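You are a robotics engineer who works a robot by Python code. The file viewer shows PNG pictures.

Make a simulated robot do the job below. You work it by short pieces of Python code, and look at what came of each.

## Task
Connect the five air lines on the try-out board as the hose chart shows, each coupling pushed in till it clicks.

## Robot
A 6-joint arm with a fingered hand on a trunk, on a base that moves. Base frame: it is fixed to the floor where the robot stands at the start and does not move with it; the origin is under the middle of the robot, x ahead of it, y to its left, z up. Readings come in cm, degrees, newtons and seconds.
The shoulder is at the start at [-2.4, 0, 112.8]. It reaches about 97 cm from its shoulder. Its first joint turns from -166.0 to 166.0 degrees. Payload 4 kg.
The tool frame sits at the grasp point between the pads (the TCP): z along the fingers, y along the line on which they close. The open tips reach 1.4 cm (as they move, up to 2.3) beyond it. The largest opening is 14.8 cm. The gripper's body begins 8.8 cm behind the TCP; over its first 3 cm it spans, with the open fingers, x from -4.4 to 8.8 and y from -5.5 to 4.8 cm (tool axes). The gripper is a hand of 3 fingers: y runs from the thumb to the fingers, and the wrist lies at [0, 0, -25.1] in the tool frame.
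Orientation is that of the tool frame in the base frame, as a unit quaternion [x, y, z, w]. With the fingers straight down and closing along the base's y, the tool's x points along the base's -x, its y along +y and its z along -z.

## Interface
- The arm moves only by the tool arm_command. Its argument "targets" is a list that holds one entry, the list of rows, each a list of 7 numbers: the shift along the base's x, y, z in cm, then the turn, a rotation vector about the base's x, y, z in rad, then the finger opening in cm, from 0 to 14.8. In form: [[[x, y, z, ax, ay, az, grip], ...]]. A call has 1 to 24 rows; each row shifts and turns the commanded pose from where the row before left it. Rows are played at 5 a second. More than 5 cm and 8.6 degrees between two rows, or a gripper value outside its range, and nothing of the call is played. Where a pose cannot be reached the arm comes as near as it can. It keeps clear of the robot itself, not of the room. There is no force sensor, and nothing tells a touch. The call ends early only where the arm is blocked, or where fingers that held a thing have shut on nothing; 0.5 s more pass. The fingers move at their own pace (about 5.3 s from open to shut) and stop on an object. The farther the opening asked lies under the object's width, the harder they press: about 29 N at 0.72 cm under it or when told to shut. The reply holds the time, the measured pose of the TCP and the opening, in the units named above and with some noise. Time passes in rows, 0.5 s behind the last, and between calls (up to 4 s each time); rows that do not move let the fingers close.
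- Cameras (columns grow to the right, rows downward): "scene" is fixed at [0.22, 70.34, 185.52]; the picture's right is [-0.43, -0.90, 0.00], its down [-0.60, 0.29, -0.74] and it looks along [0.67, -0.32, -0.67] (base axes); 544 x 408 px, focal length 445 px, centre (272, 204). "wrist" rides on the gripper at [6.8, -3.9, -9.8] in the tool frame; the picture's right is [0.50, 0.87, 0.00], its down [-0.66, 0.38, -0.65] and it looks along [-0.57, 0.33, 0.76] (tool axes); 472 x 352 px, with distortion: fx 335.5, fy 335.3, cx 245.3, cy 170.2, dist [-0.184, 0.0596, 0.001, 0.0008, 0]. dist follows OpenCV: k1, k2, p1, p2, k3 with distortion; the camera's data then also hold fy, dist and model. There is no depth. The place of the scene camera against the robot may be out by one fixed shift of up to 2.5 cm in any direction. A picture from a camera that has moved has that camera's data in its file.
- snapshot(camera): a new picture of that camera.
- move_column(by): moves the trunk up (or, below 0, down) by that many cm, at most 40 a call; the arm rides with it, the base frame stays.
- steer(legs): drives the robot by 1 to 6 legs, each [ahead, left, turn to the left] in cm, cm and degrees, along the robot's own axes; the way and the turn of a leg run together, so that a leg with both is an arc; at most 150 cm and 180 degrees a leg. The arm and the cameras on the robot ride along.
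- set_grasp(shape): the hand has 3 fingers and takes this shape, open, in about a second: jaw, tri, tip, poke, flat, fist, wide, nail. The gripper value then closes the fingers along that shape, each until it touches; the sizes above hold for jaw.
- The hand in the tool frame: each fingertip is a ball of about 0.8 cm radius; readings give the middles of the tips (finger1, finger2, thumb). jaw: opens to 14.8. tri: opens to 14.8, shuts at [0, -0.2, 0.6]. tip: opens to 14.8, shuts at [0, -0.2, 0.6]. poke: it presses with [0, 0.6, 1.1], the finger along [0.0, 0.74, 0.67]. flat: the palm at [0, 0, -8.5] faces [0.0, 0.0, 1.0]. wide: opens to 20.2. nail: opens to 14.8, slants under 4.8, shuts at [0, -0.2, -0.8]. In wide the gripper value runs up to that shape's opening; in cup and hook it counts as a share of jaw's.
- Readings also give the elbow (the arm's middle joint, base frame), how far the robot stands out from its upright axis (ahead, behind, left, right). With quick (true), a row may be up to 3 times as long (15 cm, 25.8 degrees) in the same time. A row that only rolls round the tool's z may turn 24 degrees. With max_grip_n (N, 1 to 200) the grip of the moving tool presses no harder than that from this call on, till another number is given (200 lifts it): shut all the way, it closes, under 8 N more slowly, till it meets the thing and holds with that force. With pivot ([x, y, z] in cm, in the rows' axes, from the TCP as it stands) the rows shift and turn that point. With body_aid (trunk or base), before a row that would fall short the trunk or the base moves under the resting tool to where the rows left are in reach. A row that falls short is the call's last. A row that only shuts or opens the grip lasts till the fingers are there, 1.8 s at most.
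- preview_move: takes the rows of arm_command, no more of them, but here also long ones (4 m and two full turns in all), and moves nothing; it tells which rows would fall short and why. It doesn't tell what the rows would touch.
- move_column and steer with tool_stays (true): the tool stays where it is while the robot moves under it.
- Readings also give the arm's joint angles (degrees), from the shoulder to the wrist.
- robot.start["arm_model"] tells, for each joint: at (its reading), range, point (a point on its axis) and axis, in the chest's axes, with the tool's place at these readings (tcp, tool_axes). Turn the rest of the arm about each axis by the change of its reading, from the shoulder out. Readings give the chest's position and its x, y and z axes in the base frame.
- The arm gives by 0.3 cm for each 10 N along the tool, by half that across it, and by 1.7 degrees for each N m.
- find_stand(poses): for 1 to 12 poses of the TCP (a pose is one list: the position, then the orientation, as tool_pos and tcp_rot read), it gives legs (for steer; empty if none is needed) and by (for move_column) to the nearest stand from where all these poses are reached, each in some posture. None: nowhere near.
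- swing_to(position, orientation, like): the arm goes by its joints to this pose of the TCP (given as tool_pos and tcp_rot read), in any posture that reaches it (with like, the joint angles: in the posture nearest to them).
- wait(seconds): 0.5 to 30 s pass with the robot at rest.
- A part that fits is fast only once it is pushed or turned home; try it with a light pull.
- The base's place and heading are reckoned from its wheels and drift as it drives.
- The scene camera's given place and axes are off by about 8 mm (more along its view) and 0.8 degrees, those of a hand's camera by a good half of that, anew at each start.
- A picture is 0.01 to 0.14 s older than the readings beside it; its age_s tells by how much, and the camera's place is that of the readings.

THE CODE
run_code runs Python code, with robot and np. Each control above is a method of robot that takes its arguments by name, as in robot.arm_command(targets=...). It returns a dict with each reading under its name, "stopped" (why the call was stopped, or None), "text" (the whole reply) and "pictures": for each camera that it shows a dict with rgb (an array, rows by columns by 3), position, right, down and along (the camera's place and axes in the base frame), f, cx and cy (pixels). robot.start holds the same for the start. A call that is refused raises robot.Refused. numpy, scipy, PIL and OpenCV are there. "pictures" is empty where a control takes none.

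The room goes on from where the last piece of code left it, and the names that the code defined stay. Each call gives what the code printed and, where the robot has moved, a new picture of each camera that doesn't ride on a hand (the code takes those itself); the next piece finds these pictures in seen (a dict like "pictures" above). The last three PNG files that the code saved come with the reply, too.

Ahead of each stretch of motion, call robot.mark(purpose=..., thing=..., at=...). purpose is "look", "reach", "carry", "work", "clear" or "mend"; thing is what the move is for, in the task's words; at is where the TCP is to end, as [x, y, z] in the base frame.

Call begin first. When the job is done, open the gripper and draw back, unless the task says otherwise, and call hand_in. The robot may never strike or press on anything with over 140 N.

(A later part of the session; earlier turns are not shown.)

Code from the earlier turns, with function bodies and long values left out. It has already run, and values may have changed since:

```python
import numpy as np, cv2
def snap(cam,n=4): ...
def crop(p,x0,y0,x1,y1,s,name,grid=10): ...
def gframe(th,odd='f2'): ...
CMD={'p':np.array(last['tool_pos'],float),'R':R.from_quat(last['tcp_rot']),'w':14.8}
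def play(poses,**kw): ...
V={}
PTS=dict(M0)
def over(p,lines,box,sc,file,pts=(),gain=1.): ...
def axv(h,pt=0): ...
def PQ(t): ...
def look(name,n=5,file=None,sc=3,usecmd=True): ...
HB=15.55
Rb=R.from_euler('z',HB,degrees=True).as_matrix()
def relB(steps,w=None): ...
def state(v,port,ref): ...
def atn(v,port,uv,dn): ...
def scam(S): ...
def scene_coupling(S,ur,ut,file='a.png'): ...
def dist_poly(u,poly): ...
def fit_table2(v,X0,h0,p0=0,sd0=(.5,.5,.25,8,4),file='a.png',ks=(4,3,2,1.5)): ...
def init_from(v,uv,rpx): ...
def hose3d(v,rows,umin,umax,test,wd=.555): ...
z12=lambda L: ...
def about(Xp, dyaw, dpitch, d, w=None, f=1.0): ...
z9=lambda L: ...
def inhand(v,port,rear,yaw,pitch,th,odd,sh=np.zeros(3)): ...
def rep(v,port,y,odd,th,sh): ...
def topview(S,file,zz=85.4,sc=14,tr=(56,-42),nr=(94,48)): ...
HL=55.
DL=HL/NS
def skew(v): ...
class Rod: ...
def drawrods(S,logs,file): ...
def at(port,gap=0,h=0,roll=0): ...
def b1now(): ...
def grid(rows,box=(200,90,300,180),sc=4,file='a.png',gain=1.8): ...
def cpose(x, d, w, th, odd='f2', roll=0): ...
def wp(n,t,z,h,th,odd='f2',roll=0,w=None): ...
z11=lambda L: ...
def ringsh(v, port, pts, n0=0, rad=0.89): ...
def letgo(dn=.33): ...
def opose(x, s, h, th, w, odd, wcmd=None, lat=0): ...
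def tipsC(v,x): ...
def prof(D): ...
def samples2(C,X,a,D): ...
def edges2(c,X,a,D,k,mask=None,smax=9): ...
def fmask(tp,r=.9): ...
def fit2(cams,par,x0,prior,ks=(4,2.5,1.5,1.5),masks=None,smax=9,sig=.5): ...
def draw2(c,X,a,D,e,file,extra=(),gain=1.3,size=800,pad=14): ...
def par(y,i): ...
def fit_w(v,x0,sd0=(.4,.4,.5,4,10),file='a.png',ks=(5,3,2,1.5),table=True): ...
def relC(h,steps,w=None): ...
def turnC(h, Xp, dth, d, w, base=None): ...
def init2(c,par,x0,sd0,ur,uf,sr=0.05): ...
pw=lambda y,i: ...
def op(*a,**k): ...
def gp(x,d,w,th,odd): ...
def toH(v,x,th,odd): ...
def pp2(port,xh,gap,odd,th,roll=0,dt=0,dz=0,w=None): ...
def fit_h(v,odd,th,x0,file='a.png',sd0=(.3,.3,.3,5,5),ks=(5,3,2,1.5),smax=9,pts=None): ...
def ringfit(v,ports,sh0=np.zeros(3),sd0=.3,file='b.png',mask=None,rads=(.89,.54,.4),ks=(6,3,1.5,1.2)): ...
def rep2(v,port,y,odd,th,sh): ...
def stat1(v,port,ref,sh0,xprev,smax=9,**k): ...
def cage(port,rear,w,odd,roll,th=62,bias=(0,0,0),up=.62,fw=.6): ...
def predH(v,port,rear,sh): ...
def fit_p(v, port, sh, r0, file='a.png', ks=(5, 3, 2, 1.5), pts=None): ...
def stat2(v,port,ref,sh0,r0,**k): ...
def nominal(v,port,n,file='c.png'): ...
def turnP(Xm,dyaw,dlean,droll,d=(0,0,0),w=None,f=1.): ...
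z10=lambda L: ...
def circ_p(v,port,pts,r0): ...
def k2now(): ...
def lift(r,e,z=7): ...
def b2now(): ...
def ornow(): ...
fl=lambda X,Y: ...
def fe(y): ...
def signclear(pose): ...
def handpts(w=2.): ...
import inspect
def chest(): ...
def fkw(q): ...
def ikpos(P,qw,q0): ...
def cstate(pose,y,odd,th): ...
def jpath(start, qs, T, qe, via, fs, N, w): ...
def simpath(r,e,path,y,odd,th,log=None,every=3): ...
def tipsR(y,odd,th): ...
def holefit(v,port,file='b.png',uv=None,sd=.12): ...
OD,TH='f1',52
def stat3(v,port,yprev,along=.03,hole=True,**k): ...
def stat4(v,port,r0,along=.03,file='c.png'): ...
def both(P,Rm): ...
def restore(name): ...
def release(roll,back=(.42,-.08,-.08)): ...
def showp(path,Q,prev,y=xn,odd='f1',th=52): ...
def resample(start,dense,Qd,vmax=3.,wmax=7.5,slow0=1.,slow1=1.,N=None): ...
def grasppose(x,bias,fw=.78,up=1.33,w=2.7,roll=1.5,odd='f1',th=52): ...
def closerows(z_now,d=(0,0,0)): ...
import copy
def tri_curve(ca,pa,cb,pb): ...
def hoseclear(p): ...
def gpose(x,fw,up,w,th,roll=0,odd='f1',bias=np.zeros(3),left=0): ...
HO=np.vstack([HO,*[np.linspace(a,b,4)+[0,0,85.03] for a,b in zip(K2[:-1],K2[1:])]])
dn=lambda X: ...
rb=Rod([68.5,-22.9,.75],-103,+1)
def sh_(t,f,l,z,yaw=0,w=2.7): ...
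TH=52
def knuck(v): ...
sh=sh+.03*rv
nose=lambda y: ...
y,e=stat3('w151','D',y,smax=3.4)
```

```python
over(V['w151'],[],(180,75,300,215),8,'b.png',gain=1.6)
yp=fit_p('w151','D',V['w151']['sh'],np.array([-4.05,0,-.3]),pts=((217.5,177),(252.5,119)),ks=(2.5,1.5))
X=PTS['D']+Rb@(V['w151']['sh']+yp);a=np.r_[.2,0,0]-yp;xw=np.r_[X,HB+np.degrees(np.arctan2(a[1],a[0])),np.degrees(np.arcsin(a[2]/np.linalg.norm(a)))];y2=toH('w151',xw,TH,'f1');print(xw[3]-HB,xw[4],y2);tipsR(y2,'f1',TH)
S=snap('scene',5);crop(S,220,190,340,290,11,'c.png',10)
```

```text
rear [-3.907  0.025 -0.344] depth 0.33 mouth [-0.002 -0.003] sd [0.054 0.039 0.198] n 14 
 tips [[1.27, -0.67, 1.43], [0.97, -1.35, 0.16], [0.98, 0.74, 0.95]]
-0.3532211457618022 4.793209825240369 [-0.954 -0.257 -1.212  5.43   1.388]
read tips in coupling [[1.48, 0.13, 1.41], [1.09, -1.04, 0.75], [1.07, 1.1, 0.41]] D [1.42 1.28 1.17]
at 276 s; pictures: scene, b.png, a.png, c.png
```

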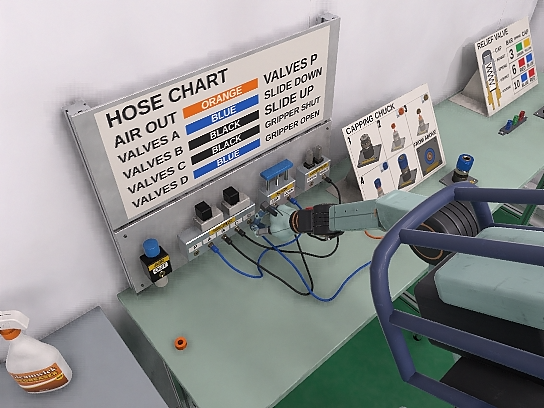

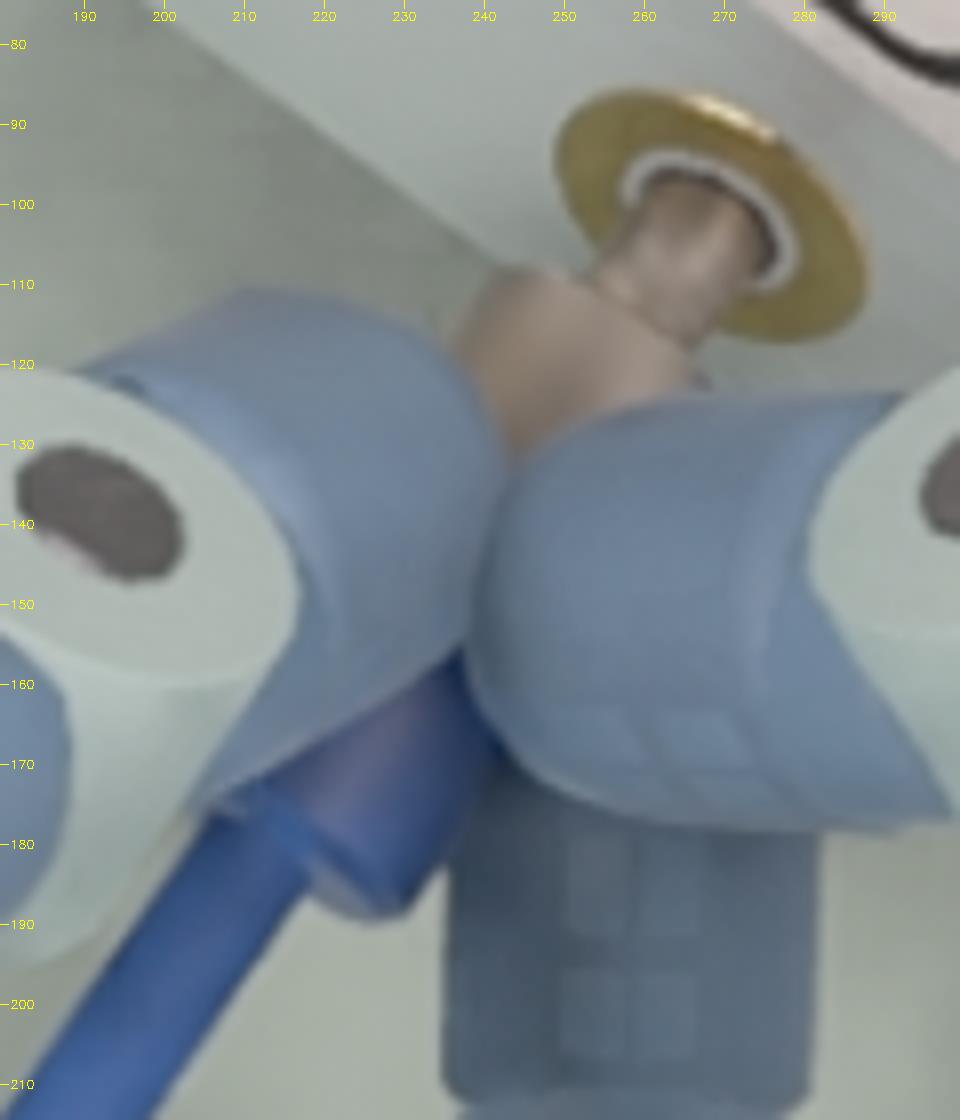

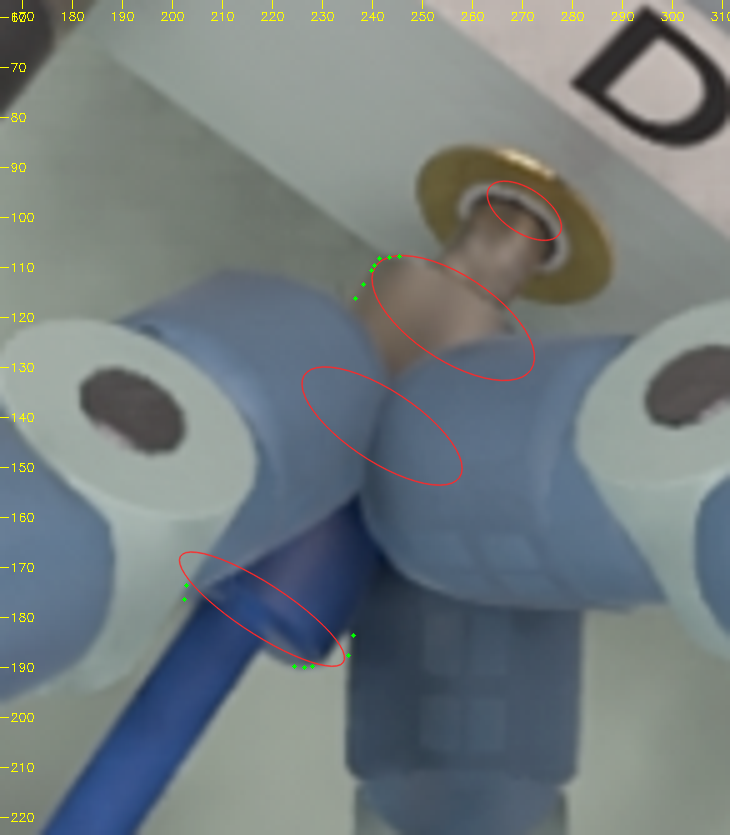

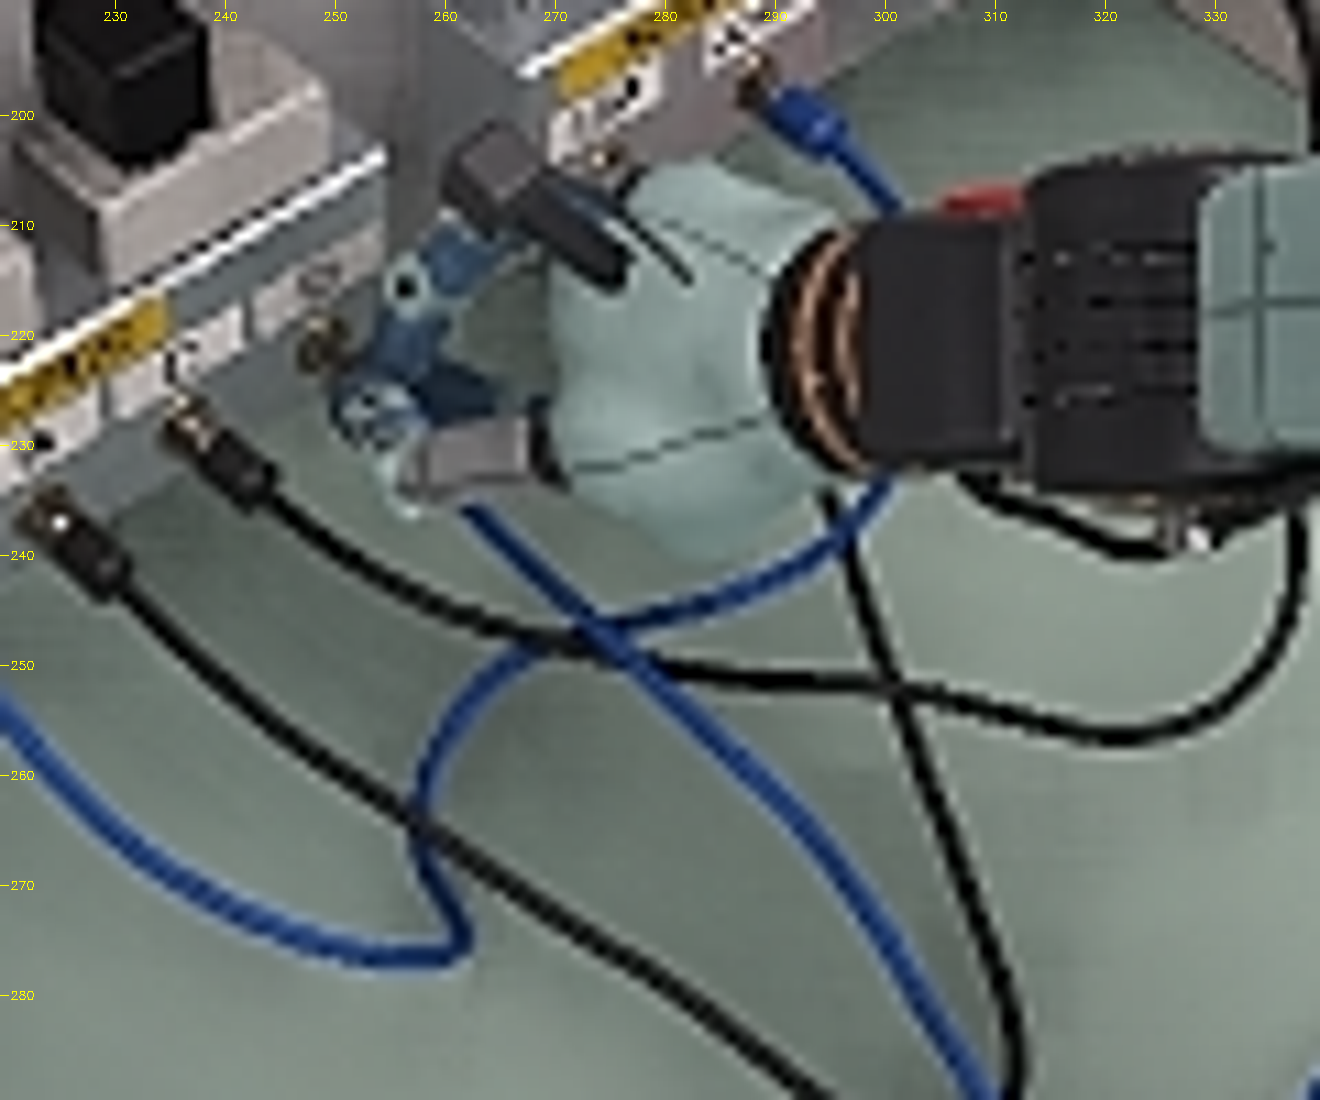

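```python
print({k:v for k,v in Rod.__dict__.items() if not callable(v) and k[0]!='_'},DL,HL)
import textwrap
src=textwrap.dedent(inspect.getsource(Rod.step)).replace("        s.F=[None,None]\n","""        for oi,(O1,O2,ks) in enumerate(getattr(s,'obs',[])):
            for i in range(1,NS+1):
                A2=np.c_[(X[i+1]-X[i])[:2],(O1-O2)[:2]]
                if abs(np.linalg.det(A2))<1e-6: continue
                f_,u_=np.linalg.solve(A2,(O1-X[i])[:2])
                if 0<=f_<1 and 0<=u_<=1:
                    nn=np.cross(X[i+1]-X[i],O2-O1);nn*=np.sign(nn[2])/np.linalg.norm(nn);Jc=(1-f_)*J[i]+f_*J[i+1];pe=.6-(X[i]-O1)@nn;s.info=(oi,(X[i]*(1-f_)+f_*X[i+1]).round(1),round(ks*pe,2))
                    if pe>0:
                        jn=nn@Jc;H+=ks*np.outer(jn,jn);g-=ks*pe*jn;Pt=np.eye(3)-np.outer(nn,nn);dx=Pt@((1-f_)*(X-Xp)[i]+f_*(X-Xp)[i+1]);kf=s.mu2*ks*pe/max(np.linalg.norm(dx),.01 if k else .1);H+=kf*Jc.T@Pt@Jc;g+=kf*dx@Jc
        s.F=[None,None]
""");ns={};exec(src,globals(),ns);Rod.step=ns['step']
def settle(r,e,n=40):
    r.cl[e]=None
    for k in range(n):
        r.step()
        if k in (5,15,n-1):
            X=r.pts()[0];a=X[0]-X[1] if e==0 else X[-1]-X[-2];print('  ',k,r.end(e)[0].round(1),round(r.head(e)),'pitch',round(np.degrees(np.arcsin(a[2]/2.8))),getattr(r,'info',None))
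lg=[]
for mu2 in (.5,.9):
  for tg in ((88,14.5,5,0),(86.5,14.5,6,0)):
    r2=copy.deepcopy(rb);r2.mu2=mu2;r2.obs=[(np.array([85,18.1,8.4]),np.array([75,7.6,3.6]),.6)];r2.carry(0,[tg],pr=False);print(mu2,tg);settle(r2,0);lg.append(r2.pts()[0])
  for tg in ((76.5,23.5,1.5,55),(75,24,1.5,70)):
    r2=copy.deepcopy(rb);r2.mu2=mu2;r2.carry(0,[(80,19,9,25)],pr=False);r2.obs=[(np.array([80,22.2,5.8]),np.array([69,17.3,.3]),1.2)];r2.carry(0,[tg],pr=True);print(mu2,tg);settle(r2,0);lg.append(r2.pts()[0])
drawrods(S,lg[4:],'a.png')
```

```text
{'EI': 60.0, 'GJ': 45.0, 'w': 0.01, 'mg': 0.3, 'mu': 0.7} 2.2916666666666665 55.0
0.5 (88, 14.5, 5, 0)
   5 [87.6  8.5  1.6] -3 pitch -18 (0, array([77.1,  9.8,  4.4]), np.float64(0.45))
   15 [87.5  7.8  1.5] -5 pitch -17 (0, array([76.7,  9.4,  4.3]), np.float64(0.44))
   39 [87.3  7.1  1.5] -7 pitch -16 (0, array([76.5,  9.2,  4.2]), np.float64(0.43))
0.5 (86.5, 14.5, 6, 0)
   5 [85.4  6.6  1.6] -10 pitch -17 (0, array([76.1,  8.8,  4. ]), np.float64(0.43))
   15 [85.4  6.2  1.5] -11 pitch -17 (0, array([76. ,  8.6,  3.9]), np.float64(0.44))
   39 [85.2  5.7  1.5] -13 pitch -16 (0, array([75.8,  8.4,  3.8]), np.float64(0.44))
[76.5 23.5  1.5 55.   0. ] F [-0.   -0.02 -0.47] M roll,pitch,yaw [-0.6 -0.3 -2.6] max [0.6 1.6 3.1] | far [ 64. -11.   1.] -76
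0.5 (76.5, 23.5, 1.5, 55)
   5 [76.7 23.4  0.7] 34 pitch 1 (0, array([70.5, 18. , -1. ]), np.float64(1.21))
   15 [76.8 23.3  0.7] 33 pitch 1 (0, array([70.5, 18. , -1. ]), np.float64(1.21))
   39 [76.7 23.2  0.7] 32 pitch 1 (0, array([70.5, 18. , -1. ]), np.float64(1.21))
[75.  24.   1.5 70.   0. ] F [ 0.45 -0.08 -0.42] M roll,pitch,yaw [-0.5 -0.1 -4.1] max [0.5 1.6 4.2] | far [ 63. -11.   1.] -74
0.5 (75, 24, 1.5, 70)
   5 [75.  24.   0.7] 37 pitch 1 (0, array([69.4, 17.5,  1.2]), np.float64(0.36))
   15 [75.  23.9  0.7] 36 pitch 1 (0, array([69.4, 17.5,  1.2]), np.float64(0.36))
   39 [75.  23.8  0.7] 35 pitch 1 (0, array([69.4, 17.5,  1.2]), np.float64(0.36))
0.9 (88, 14.5, 5, 0)
   5 [87.8 13.4  5. ] -1 pitch -13 (0, array([80.7, 13.6,  6.1]), np.float64(0.5))
   15 [87.4 11.7  3.6] -6 pitch -19 (0, array([79.6, 12.5,  5.5]), np.float64(0.51))
   39 [86.8  9.1  1.8] -10 pitch -23 (0, array([78. , 10.8,  4.8]), np.float64(0.51))
0.9 (86.5, 14.5, 6, 0)
   5 [86.5 14.2  6.6] 1 pitch 0 (0, array([81.2, 14.1,  6.3]), np.float64(0.48))
   15 [86.4 14.   6.5] 1 pitch -1 (0, array([81.1, 14. ,  6.3]), np.float64(0.49))
   39 [86.4 13.7  6.3] -1 pitch -1 (0, array([80.8, 13.7,  6.2]), np.float64(0.49))
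[76.5 23.5  1.5 55.   0. ] F [ 0.01 -0.03 -0.46] M roll,pitch,yaw [-0.6 -0.3 -2.6] max [0.6 1.6 2.9] | far [ 64. -11.   1.] -76
0.9 (76.5, 23.5, 1.5, 55)
   5 [76.7 23.4  0.7] 34 pitch 1 (0, array([70.5, 18. , -1. ]), np.float64(1.2))
   15 [76.8 23.3  0.7] 33 pitch 1 (0, array([70.5, 18. , -1. ]), np.float64(1.2))
   39 [76.8 23.2  0.7] 32 pitch 1 (0, array([70.5, 18. , -1. ]), np.float64(1.2))
[75.  24.   1.5 70.   0. ] F [ 0.05  0.01 -0.46] M roll,pitch,yaw [-0.6 -0.2 -3.9] max [0.6 1.6 4.1] | far [ 64. -11.   1.] -74
0.9 (75, 24, 1.5, 70)
   5 [75.  24.   0.7] 37 pitch 1 (0, array([69. , 17.3,  1.4]), np.float64(0.16))
   15 [75.  23.9  0.7] 36 pitch 1 (0, array([69. , 17.3,  1.4]), np.float64(0.16))
   39 [75.1 23.8  0.7] 35 pitch 1 (0, array([69. , 17.3,  1.4]), np.float64(0.16))
at 276 s; pictures: a.png
```

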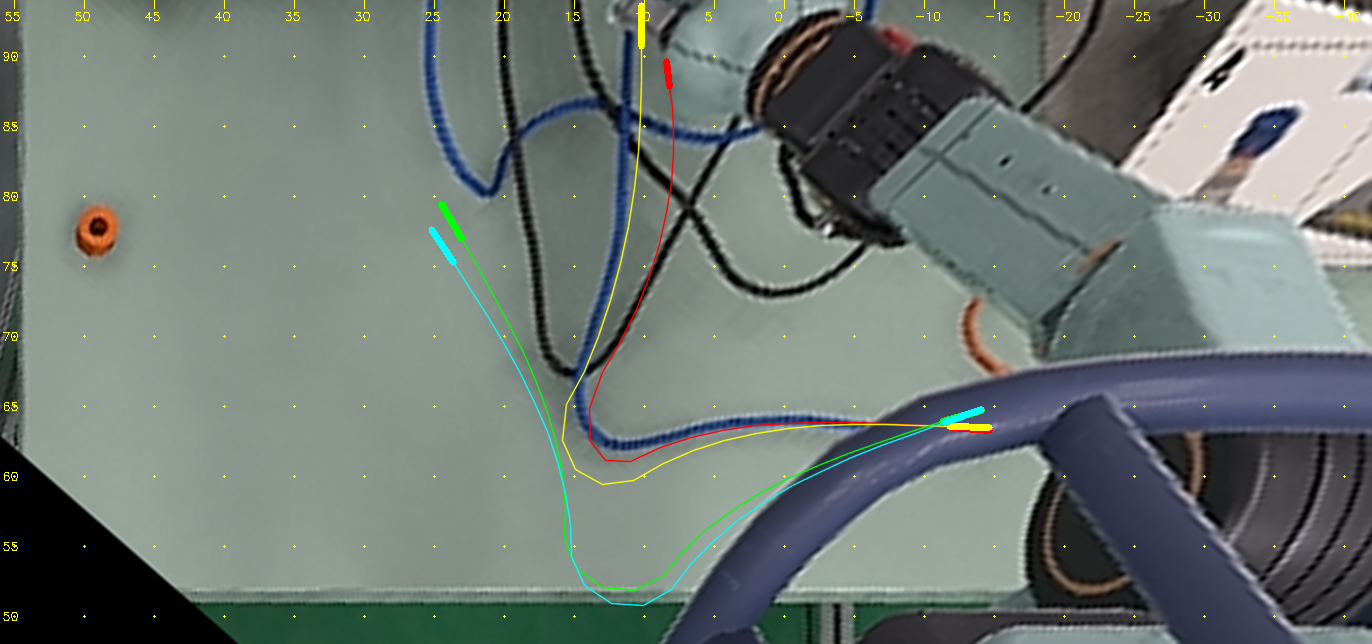

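```python
HO=np.vstack([HO,*[np.linspace(a,b,6) for L in [[(92,28.8,94.2),(89,28.8,94.2),(85,28,93),(81,26,90.8),(79,23,88),(81,20.6,86)]] for a,b in zip(L[:-1],L[1:])]])
lg=[]
for tg in ((76,29,.75,45),(77,31,.75,48),(78,33,.75,50)):
    r2=copy.deepcopy(rb);r2.carry(0,[(83,18,10,12),(79,25,8,33),tg],pr=True);settle(r2,0,16);lg.append(r2.pts()[0])
    t=PQ(cpose(np.r_[Rb@[tg[0],tg[1],85.78],HB+tg[3],0],[.7,0,.2],2.7,52,'f1'));print(hoseclear(t),both(t[0],t[1].as_matrix()))
drawrods(S,lg,'a.png')
```

```text
[83. 18. 10. 12.  0.] F [ 0.03 -0.16 -0.52] M roll,pitch,yaw [-0.3 -2.1  0.4] max [0.4 2.1 1.1] | far [ 64. -11.   1.] -91
[79. 25.  8. 33.  0.] F [-0.07 -0.16 -0.53] M roll,pitch,yaw [-0.4 -1.7  0.1] max [0.4 2.  0.4] | far [ 64. -11.   1.] -86
[76.   29.    0.75 45.    0.  ] F [-0.13 -0.15 -0.43] M roll,pitch,yaw [-0.6 -0.3 -0. ] max [0.6 1.5 0.1] | far [ 64. -11.   1.] -81
   5 [76.  28.9  0.7] 45 pitch 1 None
   15 [76.  28.9  0.7] 45 pitch 1 None
(np.float64(0.9), [76.0, 20.0, 89.0]) (array([ -4.,  17., 118., 106.,  32., -78.]), array([ -4.,  17., 118., -74., -32., 102.]))
[83. 18. 10. 12.  0.] F [ 0.03 -0.16 -0.52] M roll,pitch,yaw [-0.3 -2.1  0.4] max [0.4 2.1 1.1] | far [ 64. -11.   1.] -91
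[79. 25.  8. 33.  0.] F [-0.07 -0.16 -0.53] M roll,pitch,yaw [-0.4 -1.7  0.1] max [0.4 2.  0.4] | far [ 64. -11.   1.] -86
[77.   31.    0.75 48.    0.  ] F [-0.4  -0.14 -0.43] M roll,pitch,yaw [-0.6 -0.3  0.1] max [0.6 1.6 0.1] | far [ 64. -11.   1.] -83
   5 [77.  30.6  0.7] 49 pitch 1 None
   15 [77.  30.5  0.7] 49 pitch 1 None
(np.float64(1.1), [79.0, 23.0, 88.0]) (array([ -6.,  18., 114., 102.,  32., -74.]), array([ -6.,  18., 114., -78., -32., 106.]))
[83. 18. 10. 12.  0.] F [ 0.03 -0.16 -0.52] M roll,pitch,yaw [-0.3 -2.1  0.4] max [0.4 2.1 1.1] | far [ 64. -11.   1.] -91
[79. 25.  8. 33.  0.] F [-0.07 -0.16 -0.53] M roll,pitch,yaw [-0.4 -1.7  0.1] max [0.4 2.  0.4] | far [ 64. -11.   1.] -86
[78.   33.    0.75 50.    0.  ] F [-0.41 -0.13 -0.43] M roll,pitch,yaw [-0.6 -0.3 -0.1] max [0.6 1.6 0.1] | far [65. -9.  1.] -85
   5 [78.  32.5  0.7] 50 pitch 1 None
   15 [78.  32.4  0.7] 50 pitch 1 None
(np.float64(1.7), [80.0, 24.0, 89.0]) (array([ -8.,  20., 111.,  99.,  32., -71.]), array([ -8.,  20., 111., -81., -32., 109.]))
at 276 s; pictures: a.png
```

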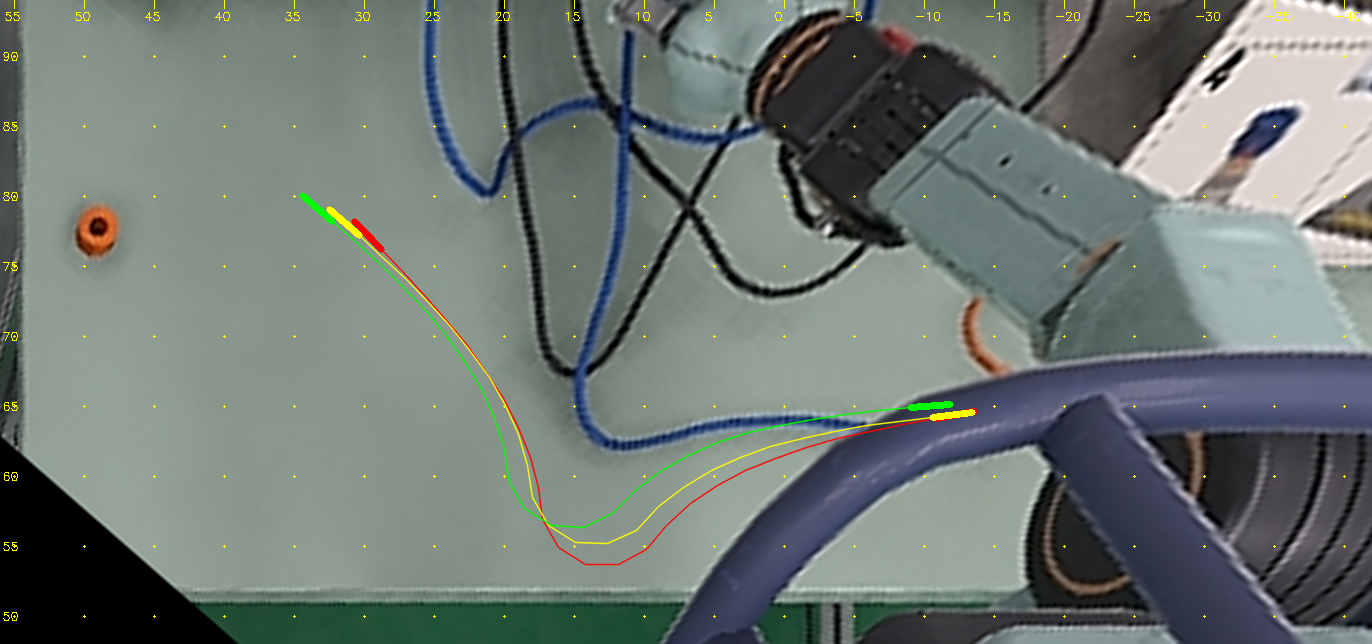

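```python
import inspect
names=[k for k,v in globals().items() if callable(v) and getattr(v,'__module__',None) in ('__main__',None,'builtins') and hasattr(v,'__code__')]
import dis
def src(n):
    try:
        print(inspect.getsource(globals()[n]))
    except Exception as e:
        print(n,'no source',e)
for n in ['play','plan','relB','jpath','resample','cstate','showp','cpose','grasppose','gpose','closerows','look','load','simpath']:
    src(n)
```

```text
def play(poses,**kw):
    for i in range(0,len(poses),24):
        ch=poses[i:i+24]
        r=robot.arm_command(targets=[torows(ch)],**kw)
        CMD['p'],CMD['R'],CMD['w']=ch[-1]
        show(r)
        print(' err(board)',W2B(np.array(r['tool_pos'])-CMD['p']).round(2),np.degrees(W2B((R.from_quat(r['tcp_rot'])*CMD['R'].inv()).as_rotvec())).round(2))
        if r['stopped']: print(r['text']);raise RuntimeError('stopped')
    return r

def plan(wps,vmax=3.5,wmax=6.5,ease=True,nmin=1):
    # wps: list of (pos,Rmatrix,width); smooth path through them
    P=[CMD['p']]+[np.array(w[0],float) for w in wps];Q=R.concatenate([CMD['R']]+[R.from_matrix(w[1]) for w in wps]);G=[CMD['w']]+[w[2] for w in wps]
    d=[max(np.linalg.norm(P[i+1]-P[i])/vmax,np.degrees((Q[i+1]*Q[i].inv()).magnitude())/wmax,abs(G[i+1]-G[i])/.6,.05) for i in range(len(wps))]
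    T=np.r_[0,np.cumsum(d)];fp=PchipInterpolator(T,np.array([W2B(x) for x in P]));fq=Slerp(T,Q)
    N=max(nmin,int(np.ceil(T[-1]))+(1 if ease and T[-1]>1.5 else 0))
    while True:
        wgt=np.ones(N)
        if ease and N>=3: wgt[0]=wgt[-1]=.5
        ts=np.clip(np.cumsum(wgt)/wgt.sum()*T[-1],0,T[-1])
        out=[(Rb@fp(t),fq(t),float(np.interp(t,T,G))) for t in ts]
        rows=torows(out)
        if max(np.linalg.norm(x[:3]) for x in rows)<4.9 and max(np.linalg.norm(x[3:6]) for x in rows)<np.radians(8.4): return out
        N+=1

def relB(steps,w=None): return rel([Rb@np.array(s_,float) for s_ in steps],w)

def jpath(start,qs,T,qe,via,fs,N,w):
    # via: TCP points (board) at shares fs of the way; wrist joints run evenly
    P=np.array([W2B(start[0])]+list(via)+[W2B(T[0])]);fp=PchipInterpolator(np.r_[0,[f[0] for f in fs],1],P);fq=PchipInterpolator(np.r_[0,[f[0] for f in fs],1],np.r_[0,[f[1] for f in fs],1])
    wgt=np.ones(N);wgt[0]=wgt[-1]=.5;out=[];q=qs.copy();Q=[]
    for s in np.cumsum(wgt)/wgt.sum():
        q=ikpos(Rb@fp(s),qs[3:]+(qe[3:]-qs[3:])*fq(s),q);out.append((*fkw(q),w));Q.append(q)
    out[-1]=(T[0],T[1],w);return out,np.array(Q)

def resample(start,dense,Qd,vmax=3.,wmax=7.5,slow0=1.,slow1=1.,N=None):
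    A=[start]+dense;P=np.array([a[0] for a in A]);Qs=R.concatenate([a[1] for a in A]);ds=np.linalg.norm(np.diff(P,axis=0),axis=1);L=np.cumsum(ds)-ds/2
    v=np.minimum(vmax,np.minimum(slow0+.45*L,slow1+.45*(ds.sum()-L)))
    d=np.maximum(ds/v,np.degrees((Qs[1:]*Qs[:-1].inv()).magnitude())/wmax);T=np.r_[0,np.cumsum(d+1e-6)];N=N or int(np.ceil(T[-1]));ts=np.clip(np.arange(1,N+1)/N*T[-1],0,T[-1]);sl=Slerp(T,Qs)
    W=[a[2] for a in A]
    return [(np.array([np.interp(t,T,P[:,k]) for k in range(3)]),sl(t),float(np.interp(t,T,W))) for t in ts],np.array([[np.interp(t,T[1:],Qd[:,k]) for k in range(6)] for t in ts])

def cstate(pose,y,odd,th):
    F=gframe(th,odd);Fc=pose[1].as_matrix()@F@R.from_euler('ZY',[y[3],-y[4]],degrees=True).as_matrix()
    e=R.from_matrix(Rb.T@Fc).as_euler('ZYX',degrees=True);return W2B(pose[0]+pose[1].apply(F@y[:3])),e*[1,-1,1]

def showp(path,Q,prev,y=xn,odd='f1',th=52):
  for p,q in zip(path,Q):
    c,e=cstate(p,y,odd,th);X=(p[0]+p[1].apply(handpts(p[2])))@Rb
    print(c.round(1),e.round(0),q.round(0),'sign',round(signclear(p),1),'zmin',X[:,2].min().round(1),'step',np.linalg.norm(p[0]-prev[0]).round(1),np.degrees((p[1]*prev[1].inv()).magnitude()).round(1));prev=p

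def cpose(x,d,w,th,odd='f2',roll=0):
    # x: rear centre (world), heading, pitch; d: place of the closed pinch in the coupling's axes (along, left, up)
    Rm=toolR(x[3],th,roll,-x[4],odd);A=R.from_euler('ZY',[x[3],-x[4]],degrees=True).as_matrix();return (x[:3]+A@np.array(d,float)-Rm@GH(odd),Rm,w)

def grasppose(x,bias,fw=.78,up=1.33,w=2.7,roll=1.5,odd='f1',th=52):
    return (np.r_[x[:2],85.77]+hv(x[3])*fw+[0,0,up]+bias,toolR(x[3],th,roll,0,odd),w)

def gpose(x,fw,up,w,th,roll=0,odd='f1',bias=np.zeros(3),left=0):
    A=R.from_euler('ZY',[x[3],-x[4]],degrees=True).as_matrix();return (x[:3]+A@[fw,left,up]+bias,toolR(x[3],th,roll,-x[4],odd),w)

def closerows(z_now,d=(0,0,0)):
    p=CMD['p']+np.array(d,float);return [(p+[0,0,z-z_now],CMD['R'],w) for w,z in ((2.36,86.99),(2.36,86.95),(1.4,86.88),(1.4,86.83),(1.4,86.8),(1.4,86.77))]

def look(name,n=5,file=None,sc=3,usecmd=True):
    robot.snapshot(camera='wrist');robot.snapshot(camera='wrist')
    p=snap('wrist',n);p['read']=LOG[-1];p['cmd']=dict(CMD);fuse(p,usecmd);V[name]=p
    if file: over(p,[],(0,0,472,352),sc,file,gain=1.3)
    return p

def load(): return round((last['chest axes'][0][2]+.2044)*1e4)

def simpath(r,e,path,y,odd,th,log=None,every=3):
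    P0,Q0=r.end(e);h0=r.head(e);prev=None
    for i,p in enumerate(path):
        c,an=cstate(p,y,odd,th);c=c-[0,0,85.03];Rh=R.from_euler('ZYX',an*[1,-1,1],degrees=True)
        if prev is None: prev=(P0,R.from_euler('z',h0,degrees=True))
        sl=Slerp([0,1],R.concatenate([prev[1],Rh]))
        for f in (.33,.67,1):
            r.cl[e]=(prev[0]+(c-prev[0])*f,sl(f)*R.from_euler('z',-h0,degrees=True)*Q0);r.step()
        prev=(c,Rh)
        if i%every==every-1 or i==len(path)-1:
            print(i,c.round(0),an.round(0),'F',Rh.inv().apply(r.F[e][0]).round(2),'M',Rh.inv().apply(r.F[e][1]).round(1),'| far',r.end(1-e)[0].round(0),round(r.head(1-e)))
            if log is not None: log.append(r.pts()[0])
at 276 s; pictures: none, as the robot has not moved
```

```python
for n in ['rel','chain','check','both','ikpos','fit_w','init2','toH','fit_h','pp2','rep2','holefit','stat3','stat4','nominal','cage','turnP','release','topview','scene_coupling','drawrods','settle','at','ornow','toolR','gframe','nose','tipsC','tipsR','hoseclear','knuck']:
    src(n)
S=snap('scene',5)
topview(S,'a.png')
from PIL import Image
Image.fromarray(np.clip(S['rgb'],0,255).astype('uint8')).resize((1360,1020),Image.LANCZOS).save('b.png')
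look('w152',file='c.png',usecmd=False);
```

```text
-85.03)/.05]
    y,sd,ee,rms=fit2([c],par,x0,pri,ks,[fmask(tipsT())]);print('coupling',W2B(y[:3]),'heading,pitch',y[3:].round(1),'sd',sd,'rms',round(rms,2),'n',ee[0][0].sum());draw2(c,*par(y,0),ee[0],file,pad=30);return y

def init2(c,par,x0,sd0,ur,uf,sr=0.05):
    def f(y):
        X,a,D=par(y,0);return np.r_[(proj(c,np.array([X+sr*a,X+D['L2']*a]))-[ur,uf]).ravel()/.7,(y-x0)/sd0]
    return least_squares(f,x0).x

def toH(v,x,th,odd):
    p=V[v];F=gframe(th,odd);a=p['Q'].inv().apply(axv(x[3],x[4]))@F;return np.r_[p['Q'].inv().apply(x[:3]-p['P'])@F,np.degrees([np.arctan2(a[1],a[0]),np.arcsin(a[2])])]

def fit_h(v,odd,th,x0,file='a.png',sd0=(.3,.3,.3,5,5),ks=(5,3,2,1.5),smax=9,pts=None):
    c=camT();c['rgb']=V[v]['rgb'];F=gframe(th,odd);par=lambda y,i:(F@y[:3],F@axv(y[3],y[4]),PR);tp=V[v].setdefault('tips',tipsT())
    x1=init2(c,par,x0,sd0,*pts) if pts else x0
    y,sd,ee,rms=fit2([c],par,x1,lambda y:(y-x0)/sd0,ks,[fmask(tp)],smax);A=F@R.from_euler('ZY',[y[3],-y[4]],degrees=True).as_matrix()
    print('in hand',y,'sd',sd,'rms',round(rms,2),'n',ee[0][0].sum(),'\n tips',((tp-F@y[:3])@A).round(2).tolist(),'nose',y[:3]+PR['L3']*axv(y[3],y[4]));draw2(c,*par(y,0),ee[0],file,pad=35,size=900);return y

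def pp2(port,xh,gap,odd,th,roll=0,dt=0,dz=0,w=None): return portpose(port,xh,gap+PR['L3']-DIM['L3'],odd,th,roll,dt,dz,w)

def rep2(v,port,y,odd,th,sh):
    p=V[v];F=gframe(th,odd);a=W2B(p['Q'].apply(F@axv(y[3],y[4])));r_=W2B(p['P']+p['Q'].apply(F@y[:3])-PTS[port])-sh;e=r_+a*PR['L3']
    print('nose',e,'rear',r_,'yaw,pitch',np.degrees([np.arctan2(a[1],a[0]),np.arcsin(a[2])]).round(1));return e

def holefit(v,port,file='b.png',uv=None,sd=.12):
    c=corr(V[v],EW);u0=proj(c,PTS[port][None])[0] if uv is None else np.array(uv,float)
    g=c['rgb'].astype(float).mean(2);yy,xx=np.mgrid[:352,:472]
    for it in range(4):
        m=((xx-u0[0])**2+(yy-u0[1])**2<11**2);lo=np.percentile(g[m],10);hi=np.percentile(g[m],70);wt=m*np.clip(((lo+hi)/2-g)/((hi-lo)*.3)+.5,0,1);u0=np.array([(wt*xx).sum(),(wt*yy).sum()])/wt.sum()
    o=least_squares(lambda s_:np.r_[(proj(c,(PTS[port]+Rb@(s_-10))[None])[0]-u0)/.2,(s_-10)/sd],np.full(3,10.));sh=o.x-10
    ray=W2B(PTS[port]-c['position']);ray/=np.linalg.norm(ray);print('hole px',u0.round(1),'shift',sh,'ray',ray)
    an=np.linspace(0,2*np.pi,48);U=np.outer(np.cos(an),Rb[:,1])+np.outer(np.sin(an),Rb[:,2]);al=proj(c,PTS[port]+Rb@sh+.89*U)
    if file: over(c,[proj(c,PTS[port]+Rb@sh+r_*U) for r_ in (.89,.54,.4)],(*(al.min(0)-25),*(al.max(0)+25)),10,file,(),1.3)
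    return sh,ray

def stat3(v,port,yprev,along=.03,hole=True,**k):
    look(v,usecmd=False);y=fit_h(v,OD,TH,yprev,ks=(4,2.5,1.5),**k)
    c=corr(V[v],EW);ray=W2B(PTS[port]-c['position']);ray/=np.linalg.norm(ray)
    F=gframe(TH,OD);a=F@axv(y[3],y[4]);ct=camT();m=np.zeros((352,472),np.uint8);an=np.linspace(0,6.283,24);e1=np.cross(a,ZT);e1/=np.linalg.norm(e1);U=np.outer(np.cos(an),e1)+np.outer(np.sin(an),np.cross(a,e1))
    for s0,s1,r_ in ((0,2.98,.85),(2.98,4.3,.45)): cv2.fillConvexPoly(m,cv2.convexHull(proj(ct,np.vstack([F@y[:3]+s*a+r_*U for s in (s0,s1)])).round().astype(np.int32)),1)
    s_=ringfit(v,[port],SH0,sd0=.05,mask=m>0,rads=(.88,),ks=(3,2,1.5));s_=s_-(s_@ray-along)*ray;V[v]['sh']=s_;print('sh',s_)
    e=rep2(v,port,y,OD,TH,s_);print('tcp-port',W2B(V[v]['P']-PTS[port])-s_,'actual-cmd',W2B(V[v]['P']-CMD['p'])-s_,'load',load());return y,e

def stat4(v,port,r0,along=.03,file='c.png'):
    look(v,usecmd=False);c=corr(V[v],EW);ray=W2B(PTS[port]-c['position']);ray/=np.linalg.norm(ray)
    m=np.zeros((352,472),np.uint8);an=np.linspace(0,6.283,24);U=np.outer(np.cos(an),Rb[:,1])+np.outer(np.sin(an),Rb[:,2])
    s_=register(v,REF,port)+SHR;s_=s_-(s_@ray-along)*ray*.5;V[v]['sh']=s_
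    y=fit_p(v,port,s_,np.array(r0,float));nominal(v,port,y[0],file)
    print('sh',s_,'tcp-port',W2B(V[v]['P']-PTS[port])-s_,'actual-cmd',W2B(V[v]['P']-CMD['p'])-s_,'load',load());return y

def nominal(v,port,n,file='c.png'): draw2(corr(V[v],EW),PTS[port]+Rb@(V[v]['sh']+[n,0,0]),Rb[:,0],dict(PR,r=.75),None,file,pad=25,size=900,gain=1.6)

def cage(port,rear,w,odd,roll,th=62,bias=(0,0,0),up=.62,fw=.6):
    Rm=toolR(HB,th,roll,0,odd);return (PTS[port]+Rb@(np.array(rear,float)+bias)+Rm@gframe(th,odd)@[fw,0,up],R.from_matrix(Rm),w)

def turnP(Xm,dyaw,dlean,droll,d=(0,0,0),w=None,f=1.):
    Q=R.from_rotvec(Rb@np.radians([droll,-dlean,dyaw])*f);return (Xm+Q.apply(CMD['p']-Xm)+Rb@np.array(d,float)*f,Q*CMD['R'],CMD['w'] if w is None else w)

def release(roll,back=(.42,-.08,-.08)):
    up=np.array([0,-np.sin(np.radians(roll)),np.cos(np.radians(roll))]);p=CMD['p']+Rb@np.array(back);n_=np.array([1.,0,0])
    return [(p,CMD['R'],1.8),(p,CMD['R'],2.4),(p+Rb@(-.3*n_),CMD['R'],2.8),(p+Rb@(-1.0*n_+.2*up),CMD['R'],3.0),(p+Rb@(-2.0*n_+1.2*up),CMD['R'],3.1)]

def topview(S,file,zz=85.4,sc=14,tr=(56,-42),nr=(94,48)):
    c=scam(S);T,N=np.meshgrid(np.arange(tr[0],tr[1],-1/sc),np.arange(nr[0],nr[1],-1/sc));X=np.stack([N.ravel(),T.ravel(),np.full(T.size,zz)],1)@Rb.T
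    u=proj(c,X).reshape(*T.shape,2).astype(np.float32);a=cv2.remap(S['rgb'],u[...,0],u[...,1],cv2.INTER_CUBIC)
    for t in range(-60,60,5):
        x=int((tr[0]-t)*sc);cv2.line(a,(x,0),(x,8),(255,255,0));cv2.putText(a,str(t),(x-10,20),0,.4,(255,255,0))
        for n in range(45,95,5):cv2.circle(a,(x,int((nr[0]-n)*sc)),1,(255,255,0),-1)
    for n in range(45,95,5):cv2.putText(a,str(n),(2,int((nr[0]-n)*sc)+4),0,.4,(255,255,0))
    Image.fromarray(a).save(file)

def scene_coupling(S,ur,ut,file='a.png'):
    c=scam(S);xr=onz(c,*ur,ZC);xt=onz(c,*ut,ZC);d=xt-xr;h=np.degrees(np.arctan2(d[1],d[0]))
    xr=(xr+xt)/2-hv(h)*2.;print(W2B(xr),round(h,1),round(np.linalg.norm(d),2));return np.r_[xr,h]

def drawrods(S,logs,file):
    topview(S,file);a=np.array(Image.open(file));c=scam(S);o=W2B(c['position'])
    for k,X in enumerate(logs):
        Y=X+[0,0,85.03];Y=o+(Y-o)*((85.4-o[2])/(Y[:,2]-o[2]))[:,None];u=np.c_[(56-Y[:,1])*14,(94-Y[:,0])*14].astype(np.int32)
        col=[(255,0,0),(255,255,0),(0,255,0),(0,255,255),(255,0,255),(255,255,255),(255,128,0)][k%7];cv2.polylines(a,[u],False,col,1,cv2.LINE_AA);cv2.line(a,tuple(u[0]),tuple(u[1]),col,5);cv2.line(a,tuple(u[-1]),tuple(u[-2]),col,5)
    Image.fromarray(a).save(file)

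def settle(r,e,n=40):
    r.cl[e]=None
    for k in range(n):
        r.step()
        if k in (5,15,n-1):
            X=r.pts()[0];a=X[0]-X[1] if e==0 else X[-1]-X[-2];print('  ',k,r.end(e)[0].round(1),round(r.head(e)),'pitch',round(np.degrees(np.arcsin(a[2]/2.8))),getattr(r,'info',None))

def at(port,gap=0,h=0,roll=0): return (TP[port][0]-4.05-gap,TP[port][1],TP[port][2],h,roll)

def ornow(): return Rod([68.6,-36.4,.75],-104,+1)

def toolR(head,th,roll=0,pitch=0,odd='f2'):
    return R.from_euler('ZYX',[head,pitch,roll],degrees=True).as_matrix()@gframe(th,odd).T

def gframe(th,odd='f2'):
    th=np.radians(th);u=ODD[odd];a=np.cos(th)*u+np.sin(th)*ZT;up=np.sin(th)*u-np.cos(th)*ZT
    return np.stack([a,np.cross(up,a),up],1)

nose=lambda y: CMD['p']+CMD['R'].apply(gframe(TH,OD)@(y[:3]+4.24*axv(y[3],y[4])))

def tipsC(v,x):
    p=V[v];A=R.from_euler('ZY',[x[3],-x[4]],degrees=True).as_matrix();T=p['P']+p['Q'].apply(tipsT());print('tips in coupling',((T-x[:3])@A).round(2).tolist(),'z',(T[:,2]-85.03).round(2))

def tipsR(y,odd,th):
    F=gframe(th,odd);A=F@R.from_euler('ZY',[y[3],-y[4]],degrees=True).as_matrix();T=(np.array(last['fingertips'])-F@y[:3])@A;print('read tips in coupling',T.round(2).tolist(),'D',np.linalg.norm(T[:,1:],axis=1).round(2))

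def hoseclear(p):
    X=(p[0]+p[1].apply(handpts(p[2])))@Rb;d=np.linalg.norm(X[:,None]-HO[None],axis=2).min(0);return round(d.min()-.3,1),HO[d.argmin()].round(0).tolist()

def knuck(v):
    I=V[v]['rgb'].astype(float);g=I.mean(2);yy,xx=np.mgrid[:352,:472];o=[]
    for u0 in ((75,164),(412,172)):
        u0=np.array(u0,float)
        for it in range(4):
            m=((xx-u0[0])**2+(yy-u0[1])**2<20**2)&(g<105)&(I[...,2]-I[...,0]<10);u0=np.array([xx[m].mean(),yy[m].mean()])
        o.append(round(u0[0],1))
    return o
at 276 s; pictures: a.png, b.png, c.png
```

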